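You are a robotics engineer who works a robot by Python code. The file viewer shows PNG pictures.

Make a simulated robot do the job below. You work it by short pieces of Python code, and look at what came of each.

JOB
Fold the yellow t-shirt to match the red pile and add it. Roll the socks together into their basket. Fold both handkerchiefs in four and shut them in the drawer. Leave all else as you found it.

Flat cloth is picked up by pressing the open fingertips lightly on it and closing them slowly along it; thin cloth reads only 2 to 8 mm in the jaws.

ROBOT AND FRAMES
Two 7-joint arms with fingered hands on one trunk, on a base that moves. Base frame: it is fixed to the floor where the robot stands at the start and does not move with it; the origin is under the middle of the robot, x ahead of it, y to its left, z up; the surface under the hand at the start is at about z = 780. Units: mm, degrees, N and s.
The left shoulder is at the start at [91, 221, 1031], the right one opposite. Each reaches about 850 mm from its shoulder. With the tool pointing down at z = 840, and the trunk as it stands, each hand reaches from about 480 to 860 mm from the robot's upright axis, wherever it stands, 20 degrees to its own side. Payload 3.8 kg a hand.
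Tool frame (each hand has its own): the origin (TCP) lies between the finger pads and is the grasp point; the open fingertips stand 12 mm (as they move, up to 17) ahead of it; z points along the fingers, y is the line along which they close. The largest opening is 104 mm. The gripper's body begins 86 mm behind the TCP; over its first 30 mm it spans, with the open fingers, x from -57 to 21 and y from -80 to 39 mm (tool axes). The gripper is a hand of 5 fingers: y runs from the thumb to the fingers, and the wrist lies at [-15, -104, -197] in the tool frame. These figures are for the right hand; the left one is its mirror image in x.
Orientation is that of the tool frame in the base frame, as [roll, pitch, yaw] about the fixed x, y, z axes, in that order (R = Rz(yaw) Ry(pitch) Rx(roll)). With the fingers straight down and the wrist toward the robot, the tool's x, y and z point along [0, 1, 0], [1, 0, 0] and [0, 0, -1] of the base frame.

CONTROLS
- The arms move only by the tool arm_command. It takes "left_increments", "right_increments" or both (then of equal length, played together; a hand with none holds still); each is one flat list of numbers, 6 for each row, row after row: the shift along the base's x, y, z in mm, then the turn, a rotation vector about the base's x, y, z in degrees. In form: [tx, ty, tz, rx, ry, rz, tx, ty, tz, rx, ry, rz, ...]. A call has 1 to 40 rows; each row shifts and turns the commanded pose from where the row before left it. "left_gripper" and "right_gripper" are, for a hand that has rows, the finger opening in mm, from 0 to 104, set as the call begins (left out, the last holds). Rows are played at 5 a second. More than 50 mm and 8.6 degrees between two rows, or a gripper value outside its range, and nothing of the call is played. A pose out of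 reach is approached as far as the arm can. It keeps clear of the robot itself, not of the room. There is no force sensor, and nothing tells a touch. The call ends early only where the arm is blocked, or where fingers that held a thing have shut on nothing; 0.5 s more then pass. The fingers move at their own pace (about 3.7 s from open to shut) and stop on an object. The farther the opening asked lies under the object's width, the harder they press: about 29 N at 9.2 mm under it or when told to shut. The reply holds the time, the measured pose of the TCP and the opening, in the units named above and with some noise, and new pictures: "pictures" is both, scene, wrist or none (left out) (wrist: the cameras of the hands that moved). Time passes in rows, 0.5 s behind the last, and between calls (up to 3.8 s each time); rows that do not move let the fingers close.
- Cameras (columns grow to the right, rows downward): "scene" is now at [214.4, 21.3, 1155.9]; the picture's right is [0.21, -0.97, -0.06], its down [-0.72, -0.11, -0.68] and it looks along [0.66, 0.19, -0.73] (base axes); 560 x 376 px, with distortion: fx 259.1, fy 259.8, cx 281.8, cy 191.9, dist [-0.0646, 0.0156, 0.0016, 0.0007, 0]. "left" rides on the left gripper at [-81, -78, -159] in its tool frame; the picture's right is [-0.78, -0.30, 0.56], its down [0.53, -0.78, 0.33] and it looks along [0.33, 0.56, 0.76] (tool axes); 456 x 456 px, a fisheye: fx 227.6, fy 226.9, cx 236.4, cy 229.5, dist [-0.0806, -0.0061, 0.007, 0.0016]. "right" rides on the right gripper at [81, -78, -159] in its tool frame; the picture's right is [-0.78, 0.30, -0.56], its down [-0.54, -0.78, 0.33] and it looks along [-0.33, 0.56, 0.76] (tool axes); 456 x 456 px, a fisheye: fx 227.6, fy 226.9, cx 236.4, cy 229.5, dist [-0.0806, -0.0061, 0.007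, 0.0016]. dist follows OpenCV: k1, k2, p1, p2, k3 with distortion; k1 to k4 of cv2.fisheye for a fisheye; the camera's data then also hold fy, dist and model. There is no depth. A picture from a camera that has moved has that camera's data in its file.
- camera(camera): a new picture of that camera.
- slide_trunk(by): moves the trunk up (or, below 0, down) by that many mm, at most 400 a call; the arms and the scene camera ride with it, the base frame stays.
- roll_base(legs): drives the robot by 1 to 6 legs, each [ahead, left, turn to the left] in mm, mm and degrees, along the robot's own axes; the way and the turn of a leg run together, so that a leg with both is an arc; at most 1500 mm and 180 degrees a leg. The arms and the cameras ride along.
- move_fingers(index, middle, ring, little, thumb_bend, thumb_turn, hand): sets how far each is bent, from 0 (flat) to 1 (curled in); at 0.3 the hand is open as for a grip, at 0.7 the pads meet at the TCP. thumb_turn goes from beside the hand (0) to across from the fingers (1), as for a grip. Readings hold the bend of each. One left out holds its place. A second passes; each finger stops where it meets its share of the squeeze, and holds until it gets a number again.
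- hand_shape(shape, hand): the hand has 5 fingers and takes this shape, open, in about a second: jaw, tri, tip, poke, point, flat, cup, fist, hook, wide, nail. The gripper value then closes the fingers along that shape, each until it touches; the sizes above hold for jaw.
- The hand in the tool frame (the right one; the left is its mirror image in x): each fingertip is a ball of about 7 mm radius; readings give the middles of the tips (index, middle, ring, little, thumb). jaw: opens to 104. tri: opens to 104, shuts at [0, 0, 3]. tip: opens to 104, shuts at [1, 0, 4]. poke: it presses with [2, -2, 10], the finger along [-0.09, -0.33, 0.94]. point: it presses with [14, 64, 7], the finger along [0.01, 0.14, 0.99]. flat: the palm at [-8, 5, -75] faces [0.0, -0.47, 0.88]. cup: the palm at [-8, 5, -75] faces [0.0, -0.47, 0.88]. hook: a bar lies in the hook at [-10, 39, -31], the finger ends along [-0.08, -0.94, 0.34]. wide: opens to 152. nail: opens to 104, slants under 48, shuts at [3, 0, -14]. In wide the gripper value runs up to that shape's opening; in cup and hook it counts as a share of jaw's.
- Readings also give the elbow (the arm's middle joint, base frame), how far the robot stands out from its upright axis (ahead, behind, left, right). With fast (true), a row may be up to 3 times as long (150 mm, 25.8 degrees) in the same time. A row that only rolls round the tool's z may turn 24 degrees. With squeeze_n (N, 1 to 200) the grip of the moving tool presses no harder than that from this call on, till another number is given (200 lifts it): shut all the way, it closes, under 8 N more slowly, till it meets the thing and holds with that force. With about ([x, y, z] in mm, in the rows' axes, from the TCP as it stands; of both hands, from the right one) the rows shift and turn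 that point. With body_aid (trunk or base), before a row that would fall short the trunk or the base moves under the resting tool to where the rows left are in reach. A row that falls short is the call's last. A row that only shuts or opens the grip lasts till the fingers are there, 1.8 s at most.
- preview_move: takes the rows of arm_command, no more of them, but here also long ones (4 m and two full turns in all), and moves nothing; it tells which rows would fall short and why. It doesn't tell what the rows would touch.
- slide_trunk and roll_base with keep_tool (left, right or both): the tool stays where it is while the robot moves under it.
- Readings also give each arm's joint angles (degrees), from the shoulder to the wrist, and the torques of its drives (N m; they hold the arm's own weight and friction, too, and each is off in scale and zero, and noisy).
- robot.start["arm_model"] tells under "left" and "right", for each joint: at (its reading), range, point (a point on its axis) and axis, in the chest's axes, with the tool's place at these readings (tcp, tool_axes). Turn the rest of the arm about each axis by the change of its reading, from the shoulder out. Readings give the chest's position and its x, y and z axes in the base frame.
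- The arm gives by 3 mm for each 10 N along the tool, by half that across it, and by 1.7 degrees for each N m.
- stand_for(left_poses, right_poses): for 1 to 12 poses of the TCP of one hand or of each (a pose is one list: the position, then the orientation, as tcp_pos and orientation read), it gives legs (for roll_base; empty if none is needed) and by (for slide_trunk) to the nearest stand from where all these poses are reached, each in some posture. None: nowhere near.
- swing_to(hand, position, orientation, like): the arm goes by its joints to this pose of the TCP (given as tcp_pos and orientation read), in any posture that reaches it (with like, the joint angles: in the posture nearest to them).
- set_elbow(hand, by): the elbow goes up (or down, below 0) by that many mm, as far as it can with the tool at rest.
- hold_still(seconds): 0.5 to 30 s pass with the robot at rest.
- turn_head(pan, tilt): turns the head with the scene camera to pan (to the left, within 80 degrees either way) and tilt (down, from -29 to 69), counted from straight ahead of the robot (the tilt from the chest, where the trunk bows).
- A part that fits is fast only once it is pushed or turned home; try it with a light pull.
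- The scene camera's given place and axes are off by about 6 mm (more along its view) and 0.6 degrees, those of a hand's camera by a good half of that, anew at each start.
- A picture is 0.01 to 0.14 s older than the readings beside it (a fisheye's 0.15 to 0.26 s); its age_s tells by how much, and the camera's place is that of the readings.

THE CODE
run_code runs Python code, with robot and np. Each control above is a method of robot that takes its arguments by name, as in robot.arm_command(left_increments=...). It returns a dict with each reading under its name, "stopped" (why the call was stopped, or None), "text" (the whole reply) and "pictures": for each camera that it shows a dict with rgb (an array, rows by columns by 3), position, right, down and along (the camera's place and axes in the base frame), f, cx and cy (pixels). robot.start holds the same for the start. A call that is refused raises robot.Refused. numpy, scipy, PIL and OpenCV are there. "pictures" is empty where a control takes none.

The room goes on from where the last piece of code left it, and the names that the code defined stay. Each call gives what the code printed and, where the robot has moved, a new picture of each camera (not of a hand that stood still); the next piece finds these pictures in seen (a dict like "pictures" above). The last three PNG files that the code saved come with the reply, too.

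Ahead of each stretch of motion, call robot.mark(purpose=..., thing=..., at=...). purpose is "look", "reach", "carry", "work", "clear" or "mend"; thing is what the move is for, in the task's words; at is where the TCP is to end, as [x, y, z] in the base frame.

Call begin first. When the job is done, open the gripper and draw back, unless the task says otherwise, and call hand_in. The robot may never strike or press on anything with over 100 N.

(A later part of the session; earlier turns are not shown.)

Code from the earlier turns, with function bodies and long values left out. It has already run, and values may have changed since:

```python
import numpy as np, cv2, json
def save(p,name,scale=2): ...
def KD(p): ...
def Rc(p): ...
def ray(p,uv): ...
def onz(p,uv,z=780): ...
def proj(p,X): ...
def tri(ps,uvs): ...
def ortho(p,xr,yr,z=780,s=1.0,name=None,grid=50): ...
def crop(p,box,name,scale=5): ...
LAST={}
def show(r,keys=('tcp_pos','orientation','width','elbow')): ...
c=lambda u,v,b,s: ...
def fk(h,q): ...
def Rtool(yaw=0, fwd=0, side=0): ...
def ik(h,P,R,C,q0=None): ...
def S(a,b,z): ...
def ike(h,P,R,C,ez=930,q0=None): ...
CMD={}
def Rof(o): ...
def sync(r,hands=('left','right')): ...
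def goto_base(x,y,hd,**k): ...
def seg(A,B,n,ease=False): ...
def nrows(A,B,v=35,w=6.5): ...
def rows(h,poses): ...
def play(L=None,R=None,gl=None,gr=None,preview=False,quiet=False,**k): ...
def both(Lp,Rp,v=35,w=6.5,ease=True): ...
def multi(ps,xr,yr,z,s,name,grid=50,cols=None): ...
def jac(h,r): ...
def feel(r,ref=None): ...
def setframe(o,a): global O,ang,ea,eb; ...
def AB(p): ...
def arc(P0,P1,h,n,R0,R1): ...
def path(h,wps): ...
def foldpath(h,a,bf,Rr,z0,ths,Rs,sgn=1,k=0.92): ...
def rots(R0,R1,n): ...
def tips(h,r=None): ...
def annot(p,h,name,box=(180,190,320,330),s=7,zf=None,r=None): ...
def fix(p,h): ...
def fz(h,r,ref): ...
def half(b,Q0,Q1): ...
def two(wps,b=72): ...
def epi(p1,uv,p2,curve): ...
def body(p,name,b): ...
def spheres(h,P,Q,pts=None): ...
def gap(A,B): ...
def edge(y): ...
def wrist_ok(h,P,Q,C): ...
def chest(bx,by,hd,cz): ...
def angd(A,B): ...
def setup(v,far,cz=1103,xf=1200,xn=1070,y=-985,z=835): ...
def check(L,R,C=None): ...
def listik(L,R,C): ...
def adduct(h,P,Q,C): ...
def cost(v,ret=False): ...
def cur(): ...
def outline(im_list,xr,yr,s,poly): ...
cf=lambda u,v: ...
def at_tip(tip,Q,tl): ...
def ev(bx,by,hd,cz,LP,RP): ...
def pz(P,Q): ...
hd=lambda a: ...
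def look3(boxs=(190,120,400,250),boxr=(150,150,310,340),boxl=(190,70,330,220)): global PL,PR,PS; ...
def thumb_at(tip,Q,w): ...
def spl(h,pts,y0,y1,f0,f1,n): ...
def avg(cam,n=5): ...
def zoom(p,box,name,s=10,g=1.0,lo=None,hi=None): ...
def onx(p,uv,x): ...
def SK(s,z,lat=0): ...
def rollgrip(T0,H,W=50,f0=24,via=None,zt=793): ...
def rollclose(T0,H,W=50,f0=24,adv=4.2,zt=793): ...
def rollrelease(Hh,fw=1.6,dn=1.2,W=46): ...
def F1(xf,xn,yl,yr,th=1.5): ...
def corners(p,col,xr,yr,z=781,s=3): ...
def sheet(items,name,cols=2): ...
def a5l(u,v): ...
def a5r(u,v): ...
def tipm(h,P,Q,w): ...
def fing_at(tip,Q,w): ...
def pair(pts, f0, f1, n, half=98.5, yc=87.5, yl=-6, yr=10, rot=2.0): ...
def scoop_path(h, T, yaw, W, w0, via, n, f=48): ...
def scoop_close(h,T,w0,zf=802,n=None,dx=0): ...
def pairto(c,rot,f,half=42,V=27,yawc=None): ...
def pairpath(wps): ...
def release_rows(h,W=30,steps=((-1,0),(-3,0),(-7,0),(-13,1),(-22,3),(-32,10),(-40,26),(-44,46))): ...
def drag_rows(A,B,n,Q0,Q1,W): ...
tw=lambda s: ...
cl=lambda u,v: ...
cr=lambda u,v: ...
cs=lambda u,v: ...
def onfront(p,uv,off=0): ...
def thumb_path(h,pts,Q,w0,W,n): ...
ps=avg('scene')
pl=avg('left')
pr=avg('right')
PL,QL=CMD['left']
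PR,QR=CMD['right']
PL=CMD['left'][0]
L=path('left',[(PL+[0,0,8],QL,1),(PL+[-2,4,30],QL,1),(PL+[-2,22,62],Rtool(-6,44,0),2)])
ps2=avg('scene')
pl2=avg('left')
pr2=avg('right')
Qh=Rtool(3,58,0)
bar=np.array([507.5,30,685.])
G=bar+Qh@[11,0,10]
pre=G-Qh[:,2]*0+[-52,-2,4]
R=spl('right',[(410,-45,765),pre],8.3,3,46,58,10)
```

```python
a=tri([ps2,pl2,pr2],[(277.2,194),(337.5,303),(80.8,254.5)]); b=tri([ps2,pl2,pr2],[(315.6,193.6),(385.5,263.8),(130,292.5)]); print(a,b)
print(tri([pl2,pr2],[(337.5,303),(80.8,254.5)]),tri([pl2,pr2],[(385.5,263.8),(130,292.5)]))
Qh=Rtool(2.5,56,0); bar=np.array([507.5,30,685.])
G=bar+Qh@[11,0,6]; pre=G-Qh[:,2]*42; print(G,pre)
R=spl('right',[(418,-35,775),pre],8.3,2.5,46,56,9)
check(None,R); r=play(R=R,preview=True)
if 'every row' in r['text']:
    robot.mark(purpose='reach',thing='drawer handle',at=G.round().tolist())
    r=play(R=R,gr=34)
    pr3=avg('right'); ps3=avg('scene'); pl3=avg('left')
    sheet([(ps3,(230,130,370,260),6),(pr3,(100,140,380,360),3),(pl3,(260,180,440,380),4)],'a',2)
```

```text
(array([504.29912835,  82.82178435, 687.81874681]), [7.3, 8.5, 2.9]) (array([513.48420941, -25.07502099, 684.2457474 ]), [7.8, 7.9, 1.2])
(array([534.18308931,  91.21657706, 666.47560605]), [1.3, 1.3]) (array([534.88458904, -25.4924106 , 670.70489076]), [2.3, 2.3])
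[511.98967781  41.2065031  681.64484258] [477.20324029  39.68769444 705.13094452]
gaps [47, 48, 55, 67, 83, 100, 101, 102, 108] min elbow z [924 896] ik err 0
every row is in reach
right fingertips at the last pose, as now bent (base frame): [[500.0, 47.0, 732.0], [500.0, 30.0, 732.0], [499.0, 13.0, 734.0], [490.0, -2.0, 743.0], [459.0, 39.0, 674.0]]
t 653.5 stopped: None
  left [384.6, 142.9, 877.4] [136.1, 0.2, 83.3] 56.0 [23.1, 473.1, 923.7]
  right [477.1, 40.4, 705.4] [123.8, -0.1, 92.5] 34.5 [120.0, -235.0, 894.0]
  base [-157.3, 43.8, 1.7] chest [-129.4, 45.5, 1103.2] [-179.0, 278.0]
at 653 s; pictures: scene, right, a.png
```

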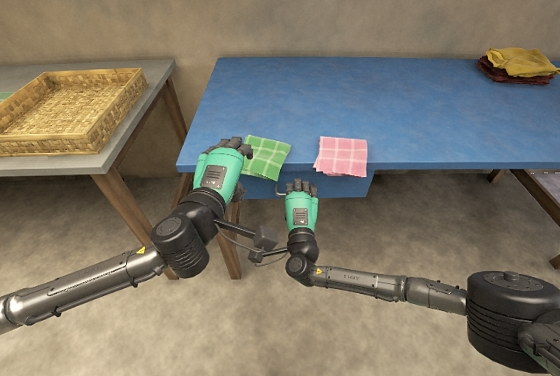

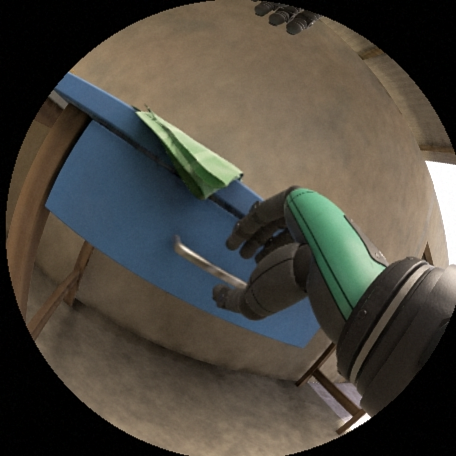

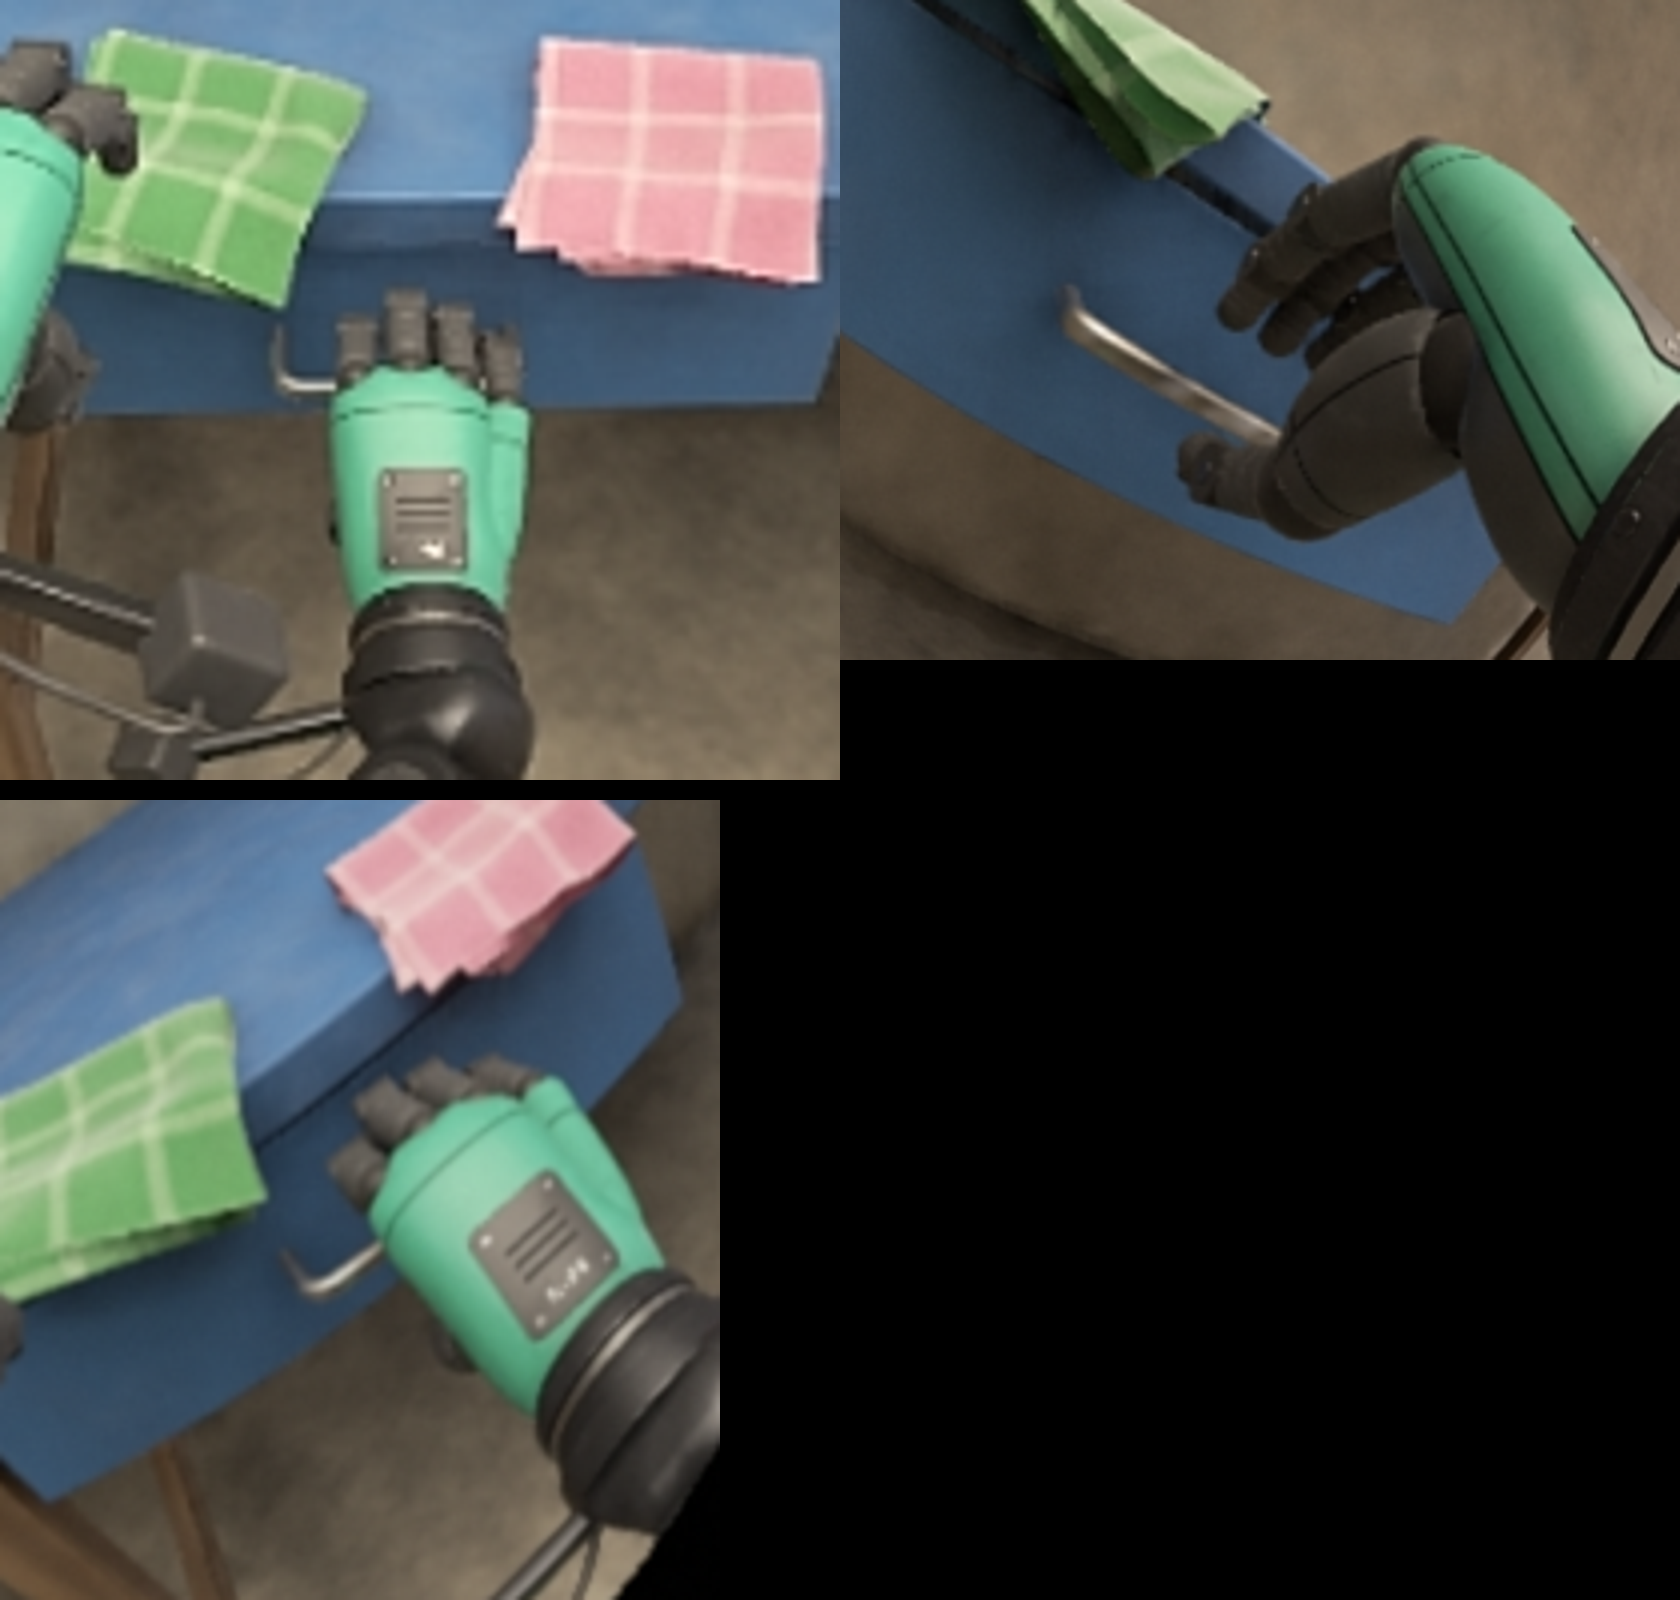

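```python
print(tri([pr3,pr2],[(178.3,246.7),(80.8,254.5)]), tri([pr3,pr],[(178.3,246.7),(25,277.5)]), tri([pr3,ps2],[(178.3,246.7),(277.2,194)]), tri([pr3,pr2,pr,ps2,pl],[(178.3,246.7),(80.8,254.5),(25,277.5),(277.2,194),(361,361)]))
print('post foot',tri([pr3,pr2],[(177.3,237),(87.5,247)]),tri([pr3,pr],[(177.3,237),(37.5,265)]))
print('bar rays',onfront(pr3,(178.3,246.7),-23),onfront(pr3,(243,284),-23))
```

```text
(array([507.31506861,  82.60462536, 689.04849012]), [2.5, 2.5]) (array([504.75017608,  84.10792061, 690.57795538]), [1.0, 1.0]) (array([495.23276885,  81.84586654, 691.82633573]), [4.6, 4.6]) (array([502.91089738,  81.86807261, 689.61674428]), [3.8, 2.5, 1.9, 6.9, 2.5])
post foot (array([533.16413014,  85.23218523, 692.59458323]), [2.7, 2.7]) (array([530.28089957,  86.39341032, 693.7832995 ]), [1.6, 1.6])
bar rays [502.4  85.3 691.6] [505.7   8.1 692. ]
at 653 s; pictures: none, as the robot has not moved
```

```python
bar=np.array([506,30,689.5]); G=bar+Qh@[11,0,6]; print(G)
ref=robot.hold_still(seconds=0.5) if False else dict(LAST)
robot.mark(purpose='reach',thing='drawer handle',at=G.round().tolist())
R=path('right',[(G-Qh[:,2]*20,Qh,1),(G-Qh[:,2]*8,Qh,1),(G,Qh,1)])
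r=play(R=R,gr=26,quiet=True); feel(r,ref)
pr4=avg('right',3); sheet([(pr4,(130,170,330,350),5)],'a',1)
```

```text
[510.48967781  41.2065031  686.14484258]
left cmd [384.9 142.6 877. ] err [-0.4  0.2  0.3] w 56.0 tipz [  3.8   4.5   1.9 -12.1   1.9] tau [7.37, 1.7, 6.14, 3.78, -0.73, 0.24, 0.06] F~[ 0.2 -0.1 -0.2]
right cmd [510.5  41.2 686.1] err [-0.5  0.3  0.3] w 24.4 tipz [  4.1   3.1   1.3 -11.7   2.6] tau [11.99, -0.61, 3.85, 3.42, -0.84, -0.79, -0.06] F~[-1.1 -0.2  0.2]
at 654 s; pictures: scene, right, a.png
```

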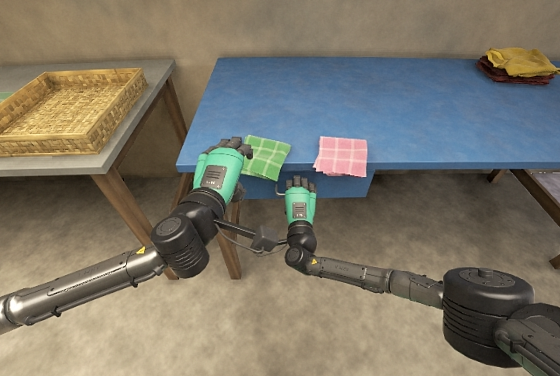

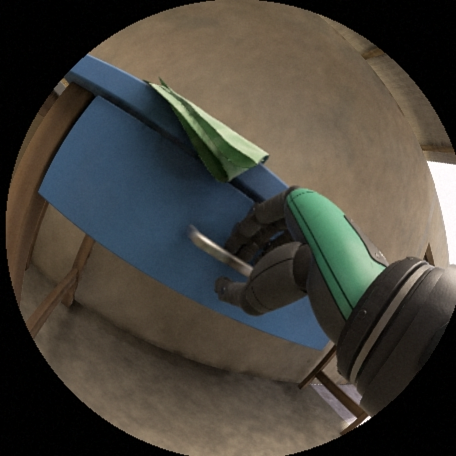

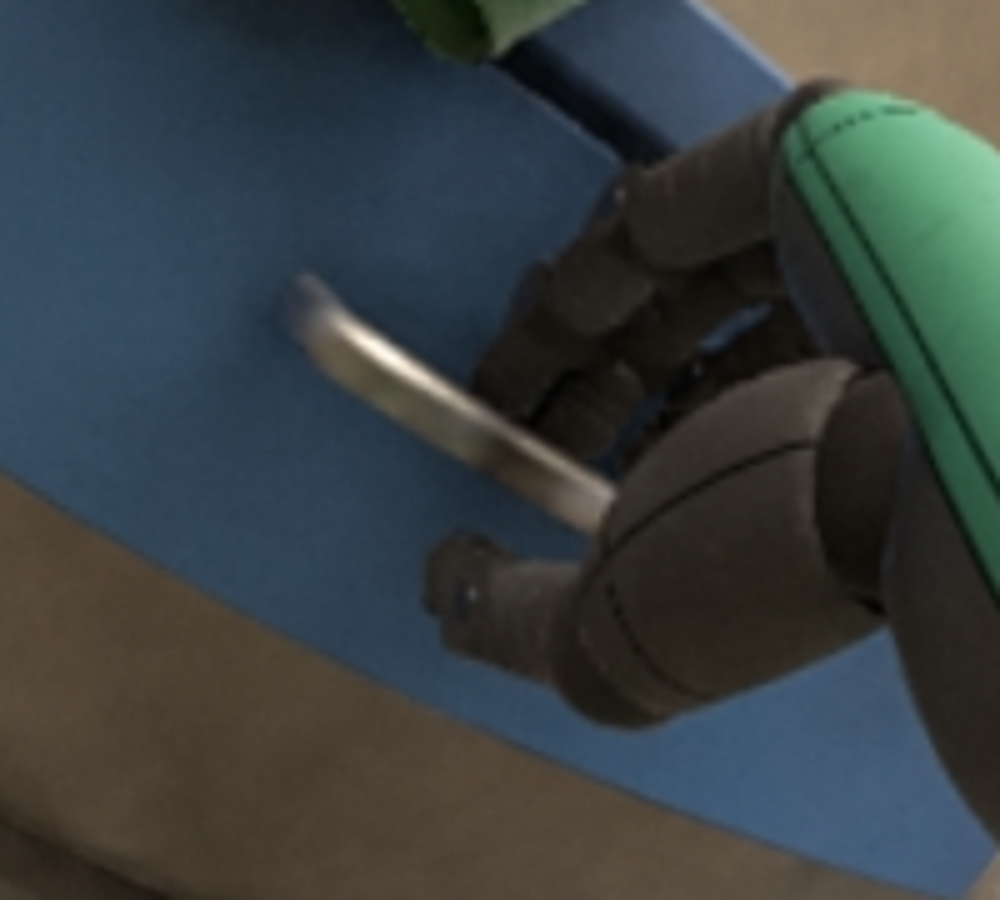

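```python
G2=G+Qh[:,1]*2+Qh[:,2]*1.5
r=play(R=path('right',[(G2,Qh,1),(G2,Qh,3)]),gr=0,squeeze_n=25,quiet=True); feel(r,ref); print(r['right_fingertips'])
dpull=-hd(2.4)
robot.mark(purpose='work',thing='drawer',at=(G2+dpull*230).round().tolist())
if r['right_width']>1.5 or True:
    r=play(R=[(G2+dpull*d,Qh) for d in(4,12,24,40)],quiet=True); feel(r,ref)
pr4=avg('right',3); ps4=avg('scene',3); sheet([(pr4,(60,100,340,380),3),(ps4,(200,120,400,280),4)],'a',2)
```

```text
left cmd [384.9 142.6 877. ] err [-0.4  0.2  0.3] w 56.0 tipz [  3.8   4.5   1.9 -12.1   1.9] tau [7.35, 1.28, 5.93, 3.69, -0.71, 0.2, -0.02] F~[-0.   0.2  0.1]
right cmd [512.8  41.3 687. ] err [-0.8  0.2 -0.2] w 0.0 tipz [  3.9   4.1  -0.3 -11.8   3.7] tau [12.51, -0.81, 4.12, 3.34, -1.09, -0.89, 0.01] F~[-1.2 -0.4 -0.8]
[[5.8, 5.6, 3.9], [-11.3, 6.9, 4.1], [-28.7, 4.1, -0.3], [-42.2, 6.7, -11.8], [-0.4, -7.6, 3.7]]
left cmd [384.9 142.6 877. ] err [0.4 0.1 0. ] w 56.0 tipz [  3.8   4.5   1.9 -12.1   1.9] tau [7.01, 1.4, 6.06, 3.96, -0.69, 0.17, 0.04] F~[ 1.2 -0.3 -0.2]
right cmd [472.9  39.6 687. ] err [ 1.3 -0.4 -2.9] w 0.0 tipz [  3.5   1.9  -0.2 -12.    2.1] tau [14.09, -2.66, 5.89, 4.98, -2.14, -1.83, 0.24] F~[ 3.8  0.3 -8.1]
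at 657 s; pictures: scene, right, a.png
```

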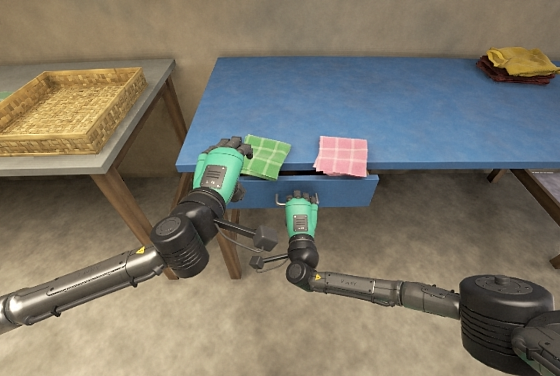

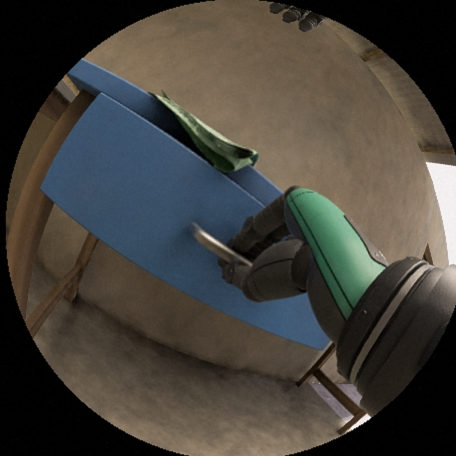

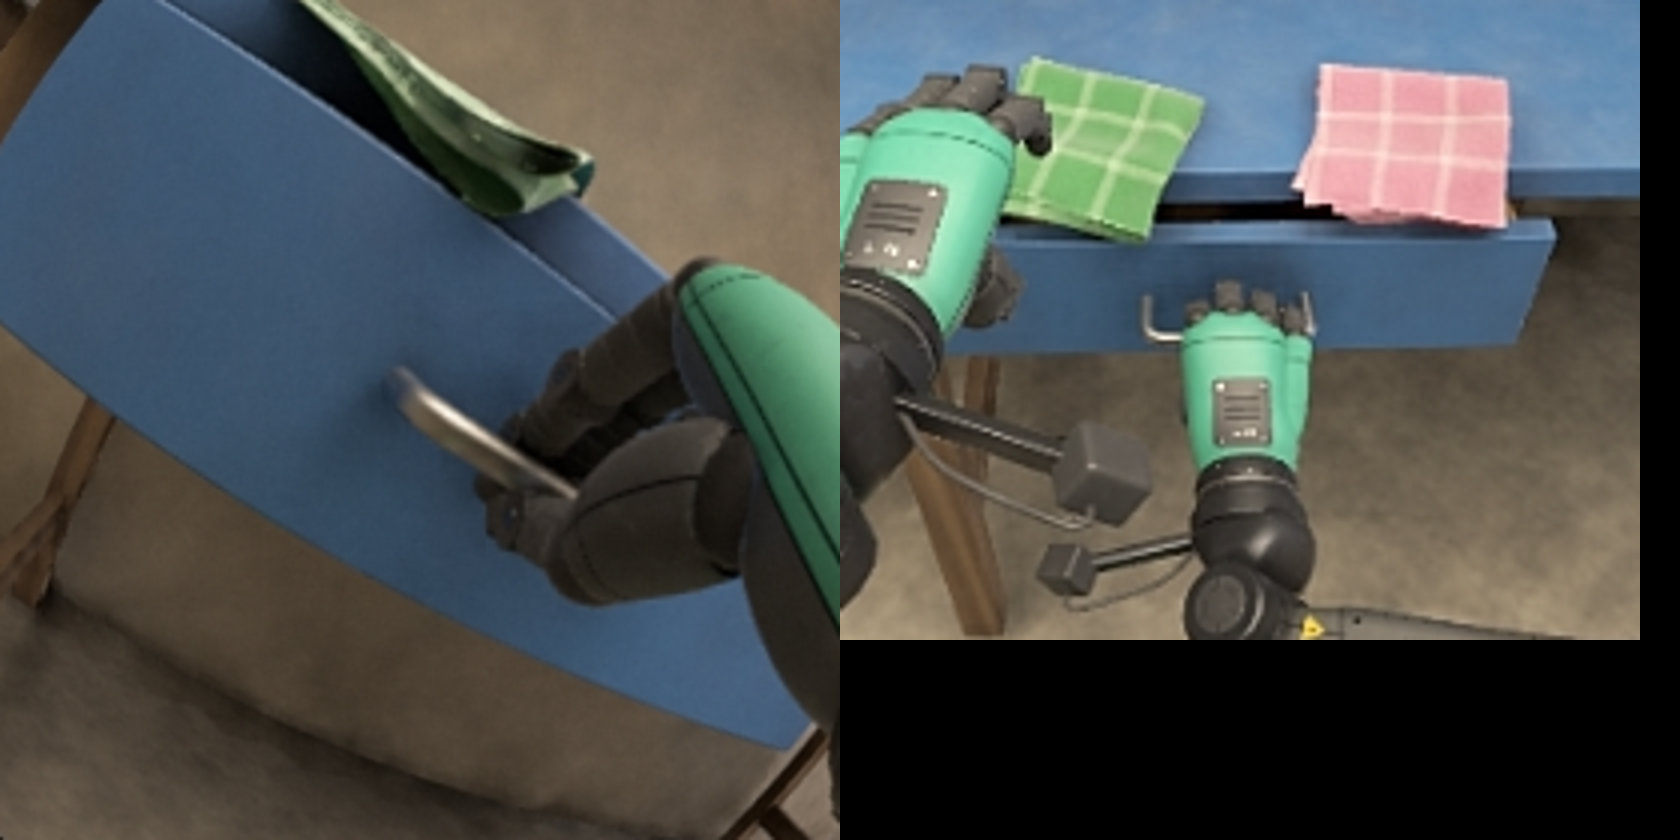

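```python
G3=G2+[0,0,-2.5]
r=play(R=[(G3+dpull*d,Qh) for d in(52,70,92,114,136,155,170)],quiet=True); feel(r,ref)
pr4=avg('right',3); ps4=avg('scene',3); pl4=avg('left',3); sheet([(ps4,(180,110,420,310),4),(pl4,(160,130,456,430),3)],'a',2)
```

```text
left cmd [384.9 142.6 877. ] err [ 0.2 -0.2  0.1] w 56.0 tipz [  3.8   4.5   1.9 -12.1   1.9] tau [6.56, 0.96, 5.74, 3.57, -0.72, 0.17, 0.05] F~[0.3 0.2 0.5]
right cmd [343.   34.2 684.5] err [ 1.3 -1.6 -2.1] w 0.0 tipz [  3.5   1.9  -0.2 -10.6   2.1] tau [8.14, -3.95, 3.97, 7.22, -2.3, -0.59, 0.29] F~[10.7 -1.9 -6. ]
at 659 s; pictures: scene, right, a.png
```

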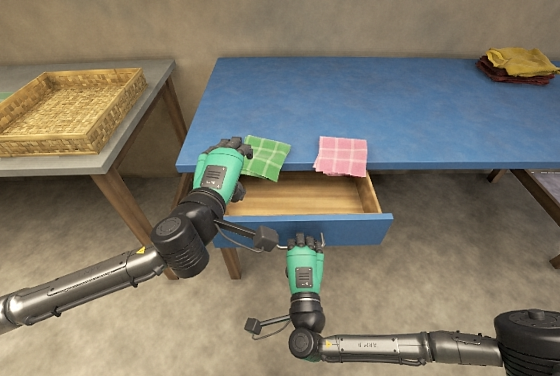

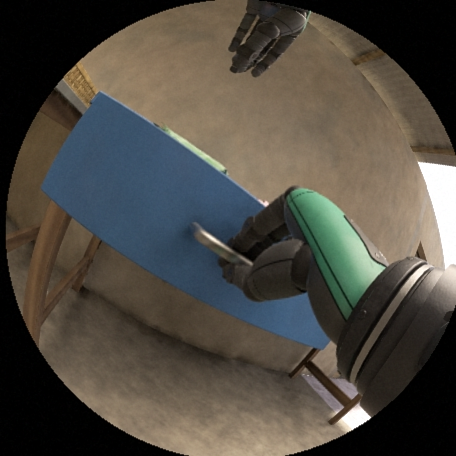

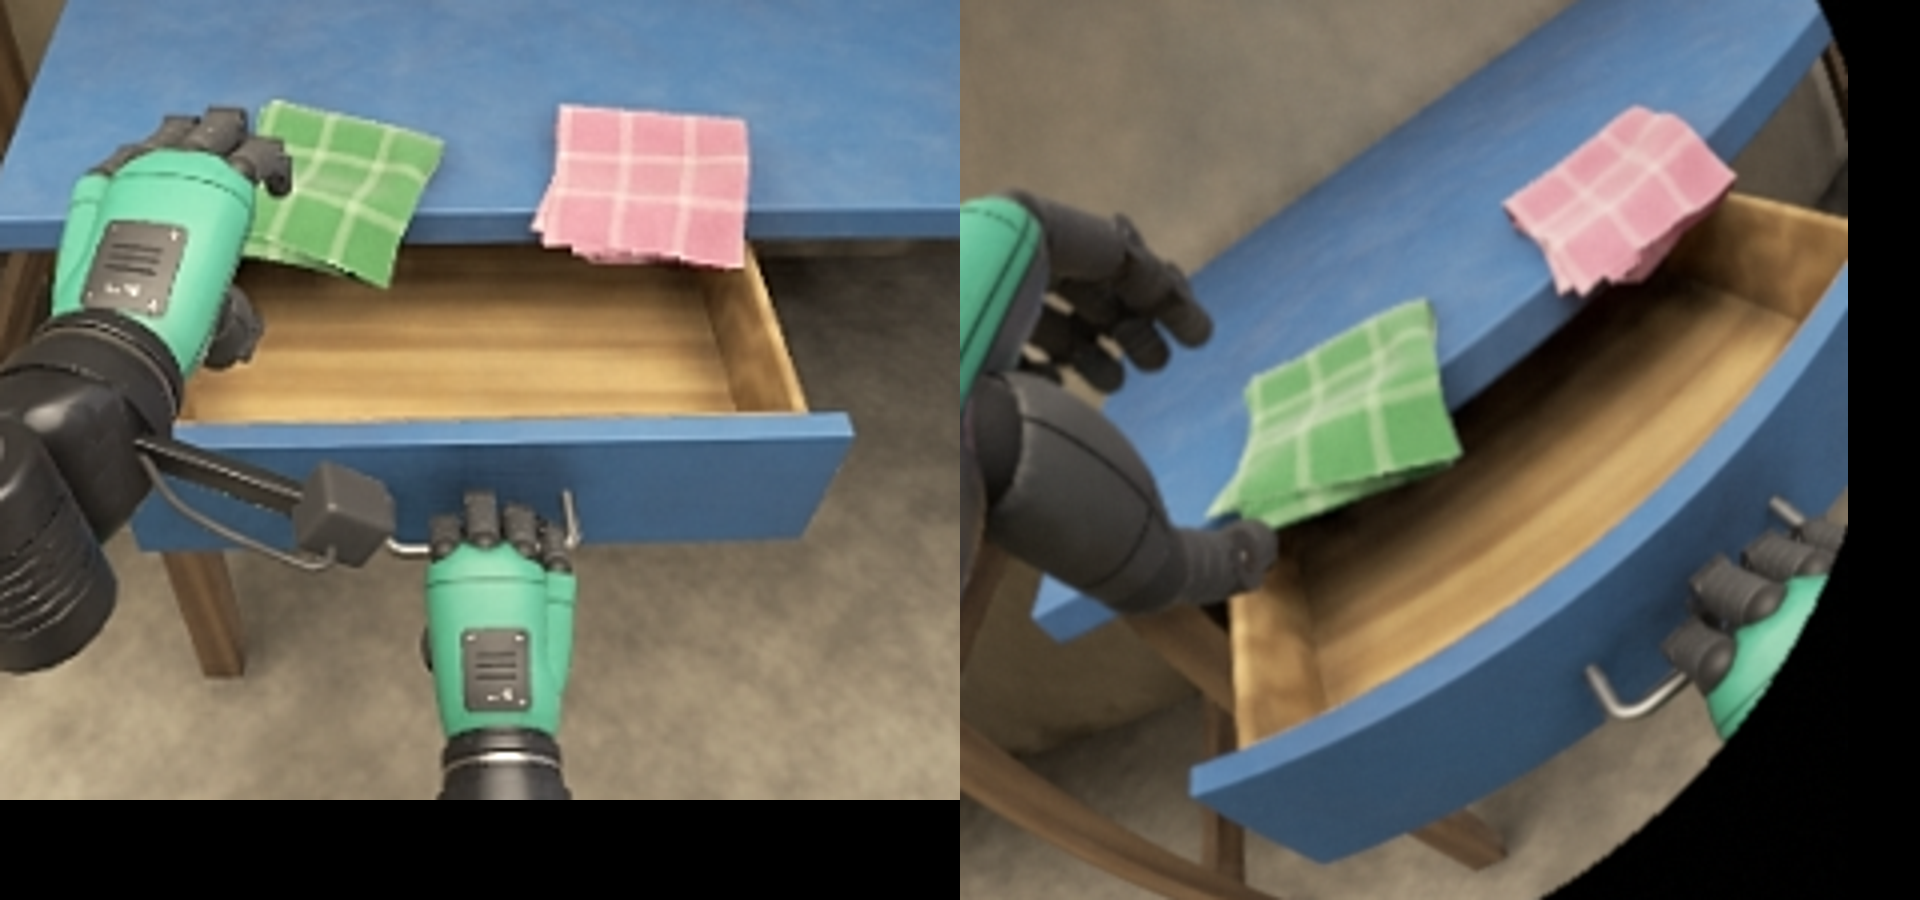

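```python
def plane(p,uvs):
    d=[ray(p,uv)[0] for uv in uvs]; n=np.cross(d[0],d[1]); n/=np.linalg.norm(n); return n,n@np.array(p['position'])
def line_at(x,*pl):
    A=np.array([p[0] for p in pl]); b=np.array([p[1] for p in pl]); return np.linalg.lstsq(A[:,1:],b-A[:,0]*x,rcond=None)[0].round(1)
for z in(660,650,640,630):
    print(z,'R scene',onz(ps4,(363.8,213),z).round(),onz(ps4,(356.3,177.5),z).round(),'R left',onz(pl4,(436.7,237.3),z).round(),onz(pl4,(403,223),z).round(),'L left',onz(pl4,(282.7,366),z).round(),onz(pl4,(273,323),z).round())
for z in(745,735,725):
    print(z,'R top',onz(ps4,(380,213),z).round(),onz(ps4,(366,172),z).round(),onz(pl4,(455,209),z).round(),onz(pl4,(420,197),z).round(),'L top',onz(pl4,(256.5,378),z).round(),onz(pl4,(255,332),z).round())
print('panel',onz(ps4,(393.2,218.7),747).round(),onz(ps4,(392,213),747).round(),onz(pl4,(237,395),747).round(),onz(pl4,(237,386),747).round())
dp=-hd(2.9); P0=CMD['right'][0]+[0,-1,-1]
for f in(56,50):
    R=[(P0+dp*d,Rtool(2.5,56+(f-56)*min(1,d/60),0)) for d in range(10,121,10)]
    play(R=R,preview=True)
```

```text
660 R scene [[ 460. -162.  660.]] [[ 598. -163.  660.]] R left [[ 496. -147.  660.]] [[ 623. -141.  660.]] L left [[462. 221. 660.]] [[600. 234. 660.]]
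650 R scene [[ 467. -165.  650.]] [[ 608. -167.  650.]] R left [[ 506. -155.  650.]] [[ 637. -149.  650.]] L left [[471. 226. 650.]] [[614. 239. 650.]]
640 R scene [[ 475. -169.  640.]] [[ 618. -171.  640.]] R left [[ 517. -163.  640.]] [[ 652. -157.  640.]] L left [[480. 231. 640.]] [[628. 245. 640.]]
630 R scene [[ 483. -173.  630.]] [[ 629. -175.  630.]] R left [[ 527. -172.  630.]] [[ 667. -165.  630.]] L left [[489. 236. 630.]] [[642. 250. 630.]]
745 R top [[ 394. -168.  745.]] [[ 533. -161.  745.]] [[ 416. -144.  745.]] [[ 517. -146.  745.]] L top [[382. 215. 745.]] [[481. 220. 745.]]
735 R top [[ 402. -173.  735.]] [[ 543. -166.  735.]] [[ 427. -155.  735.]] [[ 533. -158.  735.]] L top [[391. 222. 735.]] [[495. 227. 735.]]
725 R top [[ 410. -177.  725.]] [[ 554. -170.  725.]] [[ 437. -167.  725.]] [[ 549. -170.  725.]] L top [[400. 229. 725.]] [[509. 235. 725.]]
panel [[ 377. -194.  747.]] [[ 393. -196.  747.]] [[361. 241. 747.]] [[377. 243. 747.]]
right hand would fall short: row 8, 9, 10, 11, 12 (row 8: the arm would meet the robot's body; short by 5.0 mm and 0.0 degrees; the last pose is in reach with the trunk moved by -100.0 mm; with body_aid the robot looks for a place from which the rows are in reach)
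right fingertips at the last pose, as now bent (base frame): [[226.0, 34.0, 684.0], [226.0, 18.0, 685.0], [225.0, -1.0, 685.0], [221.0, -17.0, 697.0], [223.0, 26.0, 680.0]]
right hand would fall short: row 10, 11, 12 (row 10: the arm would meet the robot's body; short by 10.0 mm and 0.0 degrees; the last pose is in reach with the trunk moved by -50.0 mm; with body_aid the robot looks for a place from which the rows are in reach)
right fingertips at the last pose, as now bent (base frame): [[227.0, 34.0, 684.0], [227.0, 18.0, 685.0], [225.0, -1.0, 685.0], [222.0, -17.0, 697.0], [222.0, 26.0, 680.0]]
at 659 s; pictures: scene
```

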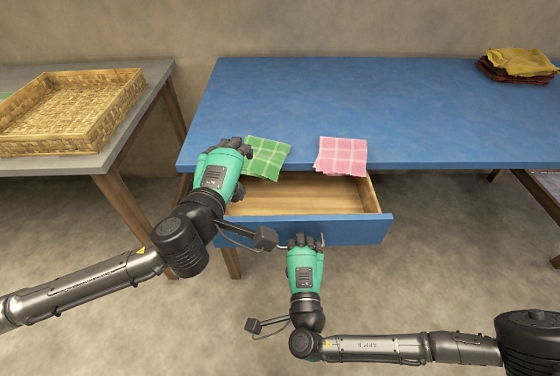

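```python
robot.mark(purpose='work',thing='drawer',at=(P0+dp*85).round().tolist())
for ds in((8,20,34),(44,54,62),(70,78,85)):
    r=play(R=[(P0+dp*d,Rtool(2.5,56-7*min(1,d/70),0)) for d in ds],quiet=True); feel(r,ref)
    e=np.array(r['right_tcp_pos'])-CMD['right'][0]
    if r['stopped'] or e[0]>3.2 or r['right_width']>2.5: print('end?'); break
pr4=avg('right',3); ps4=avg('scene',3); pl4=avg('left',3); sheet([(ps4,(180,110,420,350),4),(pl4,(160,130,456,456),3)],'a',2)
```

```text
left cmd [384.9 142.6 877. ] err [ 0.1  0.  -0.1] w 56.0 tipz [  3.8   4.5   1.9 -12.1   1.9] tau [7.47, 1.54, 6.22, 4.05, -0.66, 0.12, 0.01] F~[ 1.3 -0.5 -0.5]
right cmd [309.   31.5 683.5] err [ 1.8 -1.1 -1.9] w 0.0 tipz [  3.5   1.9  -0.2 -10.6   2.1] tau [7.0, -1.56, 3.83, 7.67, -2.3, -0.81, 0.26] F~[13.3  1.  -7.4]
left cmd [384.9 142.6 877. ] err [ 0.2  0.2 -0.1] w 56.0 tipz [  3.8   4.5   1.9 -12.1   1.9] tau [6.68, 1.25, 5.8, 4.03, -0.68, 0.19, 0.02] F~[ 1.8 -0.2 -0.1]
right cmd [281.1  30.1 683.5] err [ 1.8 -1.3 -2.8] w 0.0 tipz [  3.5   1.9  -0.2 -10.6   2.1] tau [6.77, -1.9, 3.39, 7.8, -2.14, -0.61, 0.24] F~[13.3  0.4 -7.1]
left cmd [384.9 142.6 877. ] err [0.1 0.  0. ] w 56.0 tipz [  3.8   4.5   1.9 -12.1   1.9] tau [7.23, 1.59, 6.4, 3.58, -0.75, 0.2, 0.05] F~[-0.4 -0.1 -0. ]
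right cmd [258.1  28.9 683.5] err [ 1.7 -1.4 -3. ] w 0.0 tipz [  3.5   1.9  -0.2 -10.6   2.1] tau [5.95, -1.81, 3.39, 7.88, -2.41, -0.59, 0.28] F~[14.6  0.7 -8.3]
at 662 s; pictures: scene, right, a.png
```

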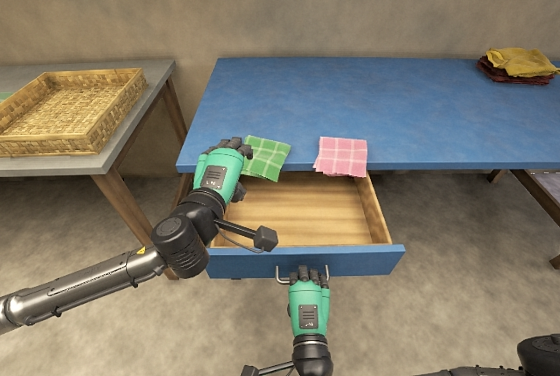

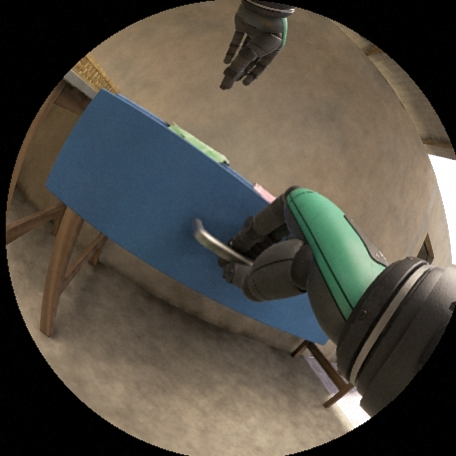

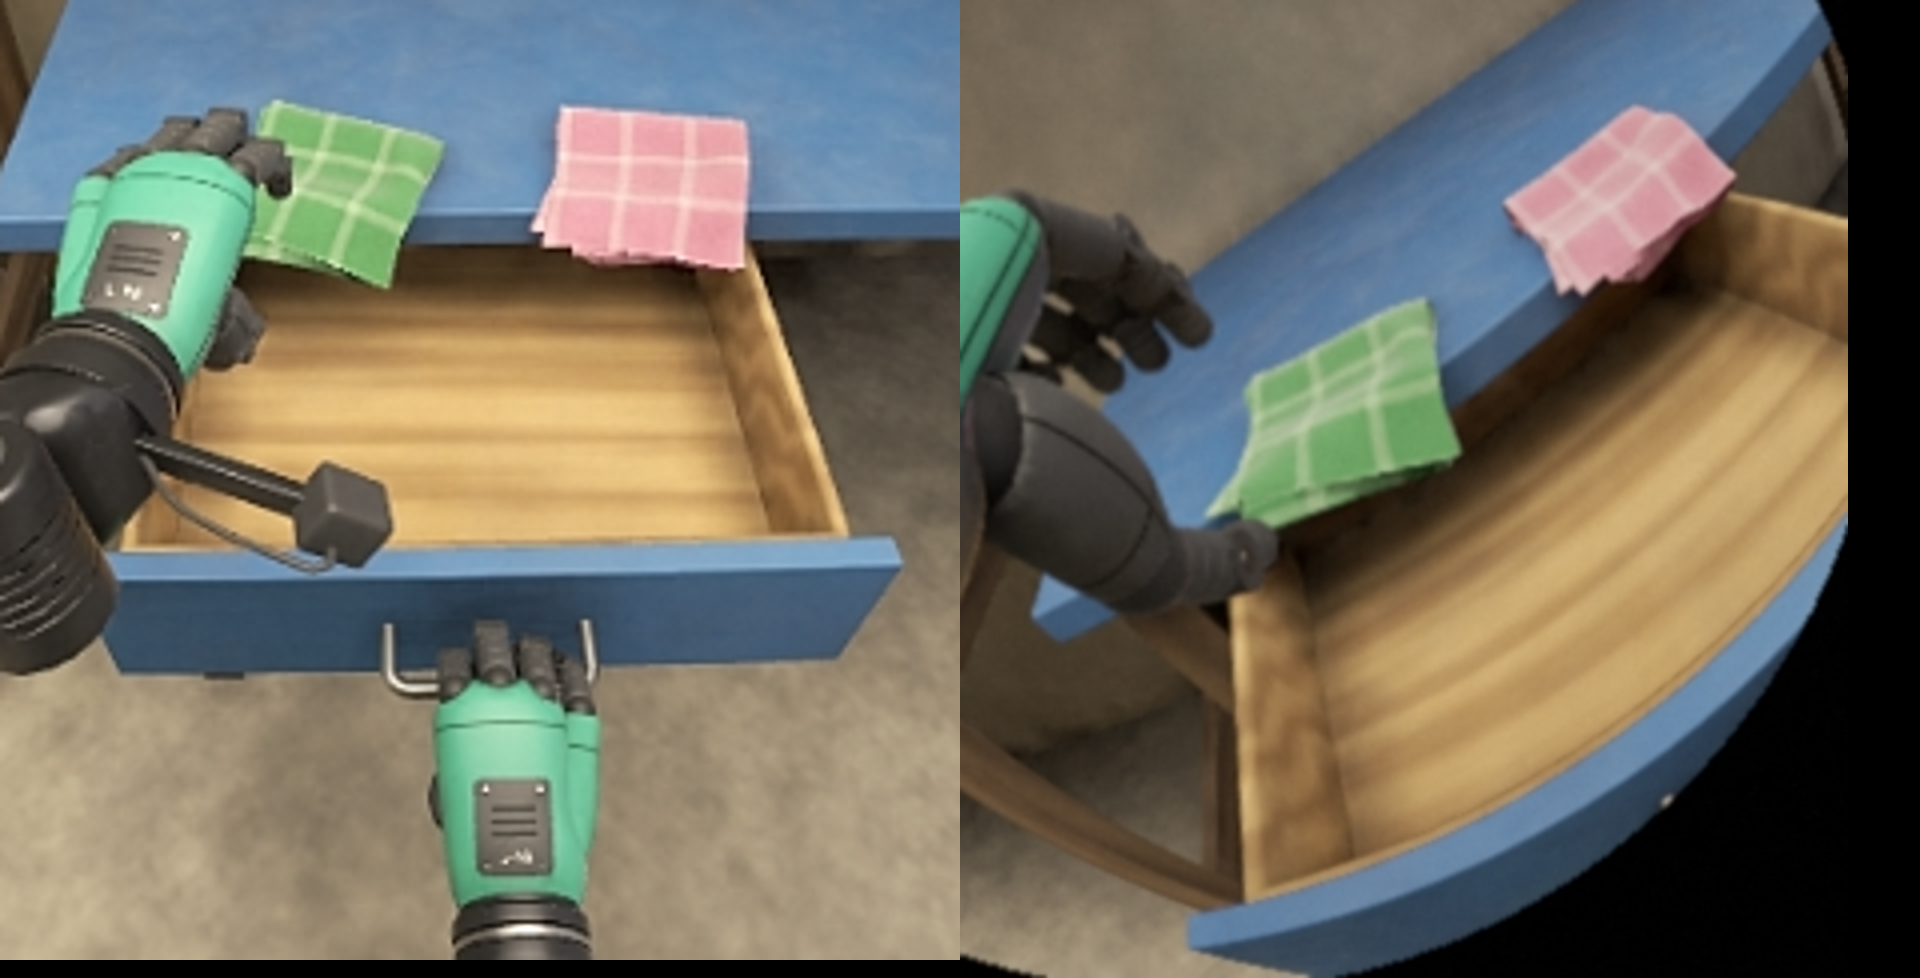

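```python
print('green corner',tri([pr3,ps3,pl3],[(203.3,199),(277.5,180.8),(326.5,279.5)]))
ps5=avg('scene'); pl5=avg('left')
sheet([(pr3,(120,90,260,220),6),(pl5,(235,215,345,320),8),(pr2,(45,155,245,315),4),(ps5,(235,128,375,190),6)],'a',2)
multi([pl5,ps5],(450,660),(-170,240),780,2,'b',grid=20,cols=2)
```

```text
green corner (array([503.13757305,  84.26534186, 741.28769119]), [6.0, 9.7, 5.9])
at 662 s; pictures: a.png, b.png
```

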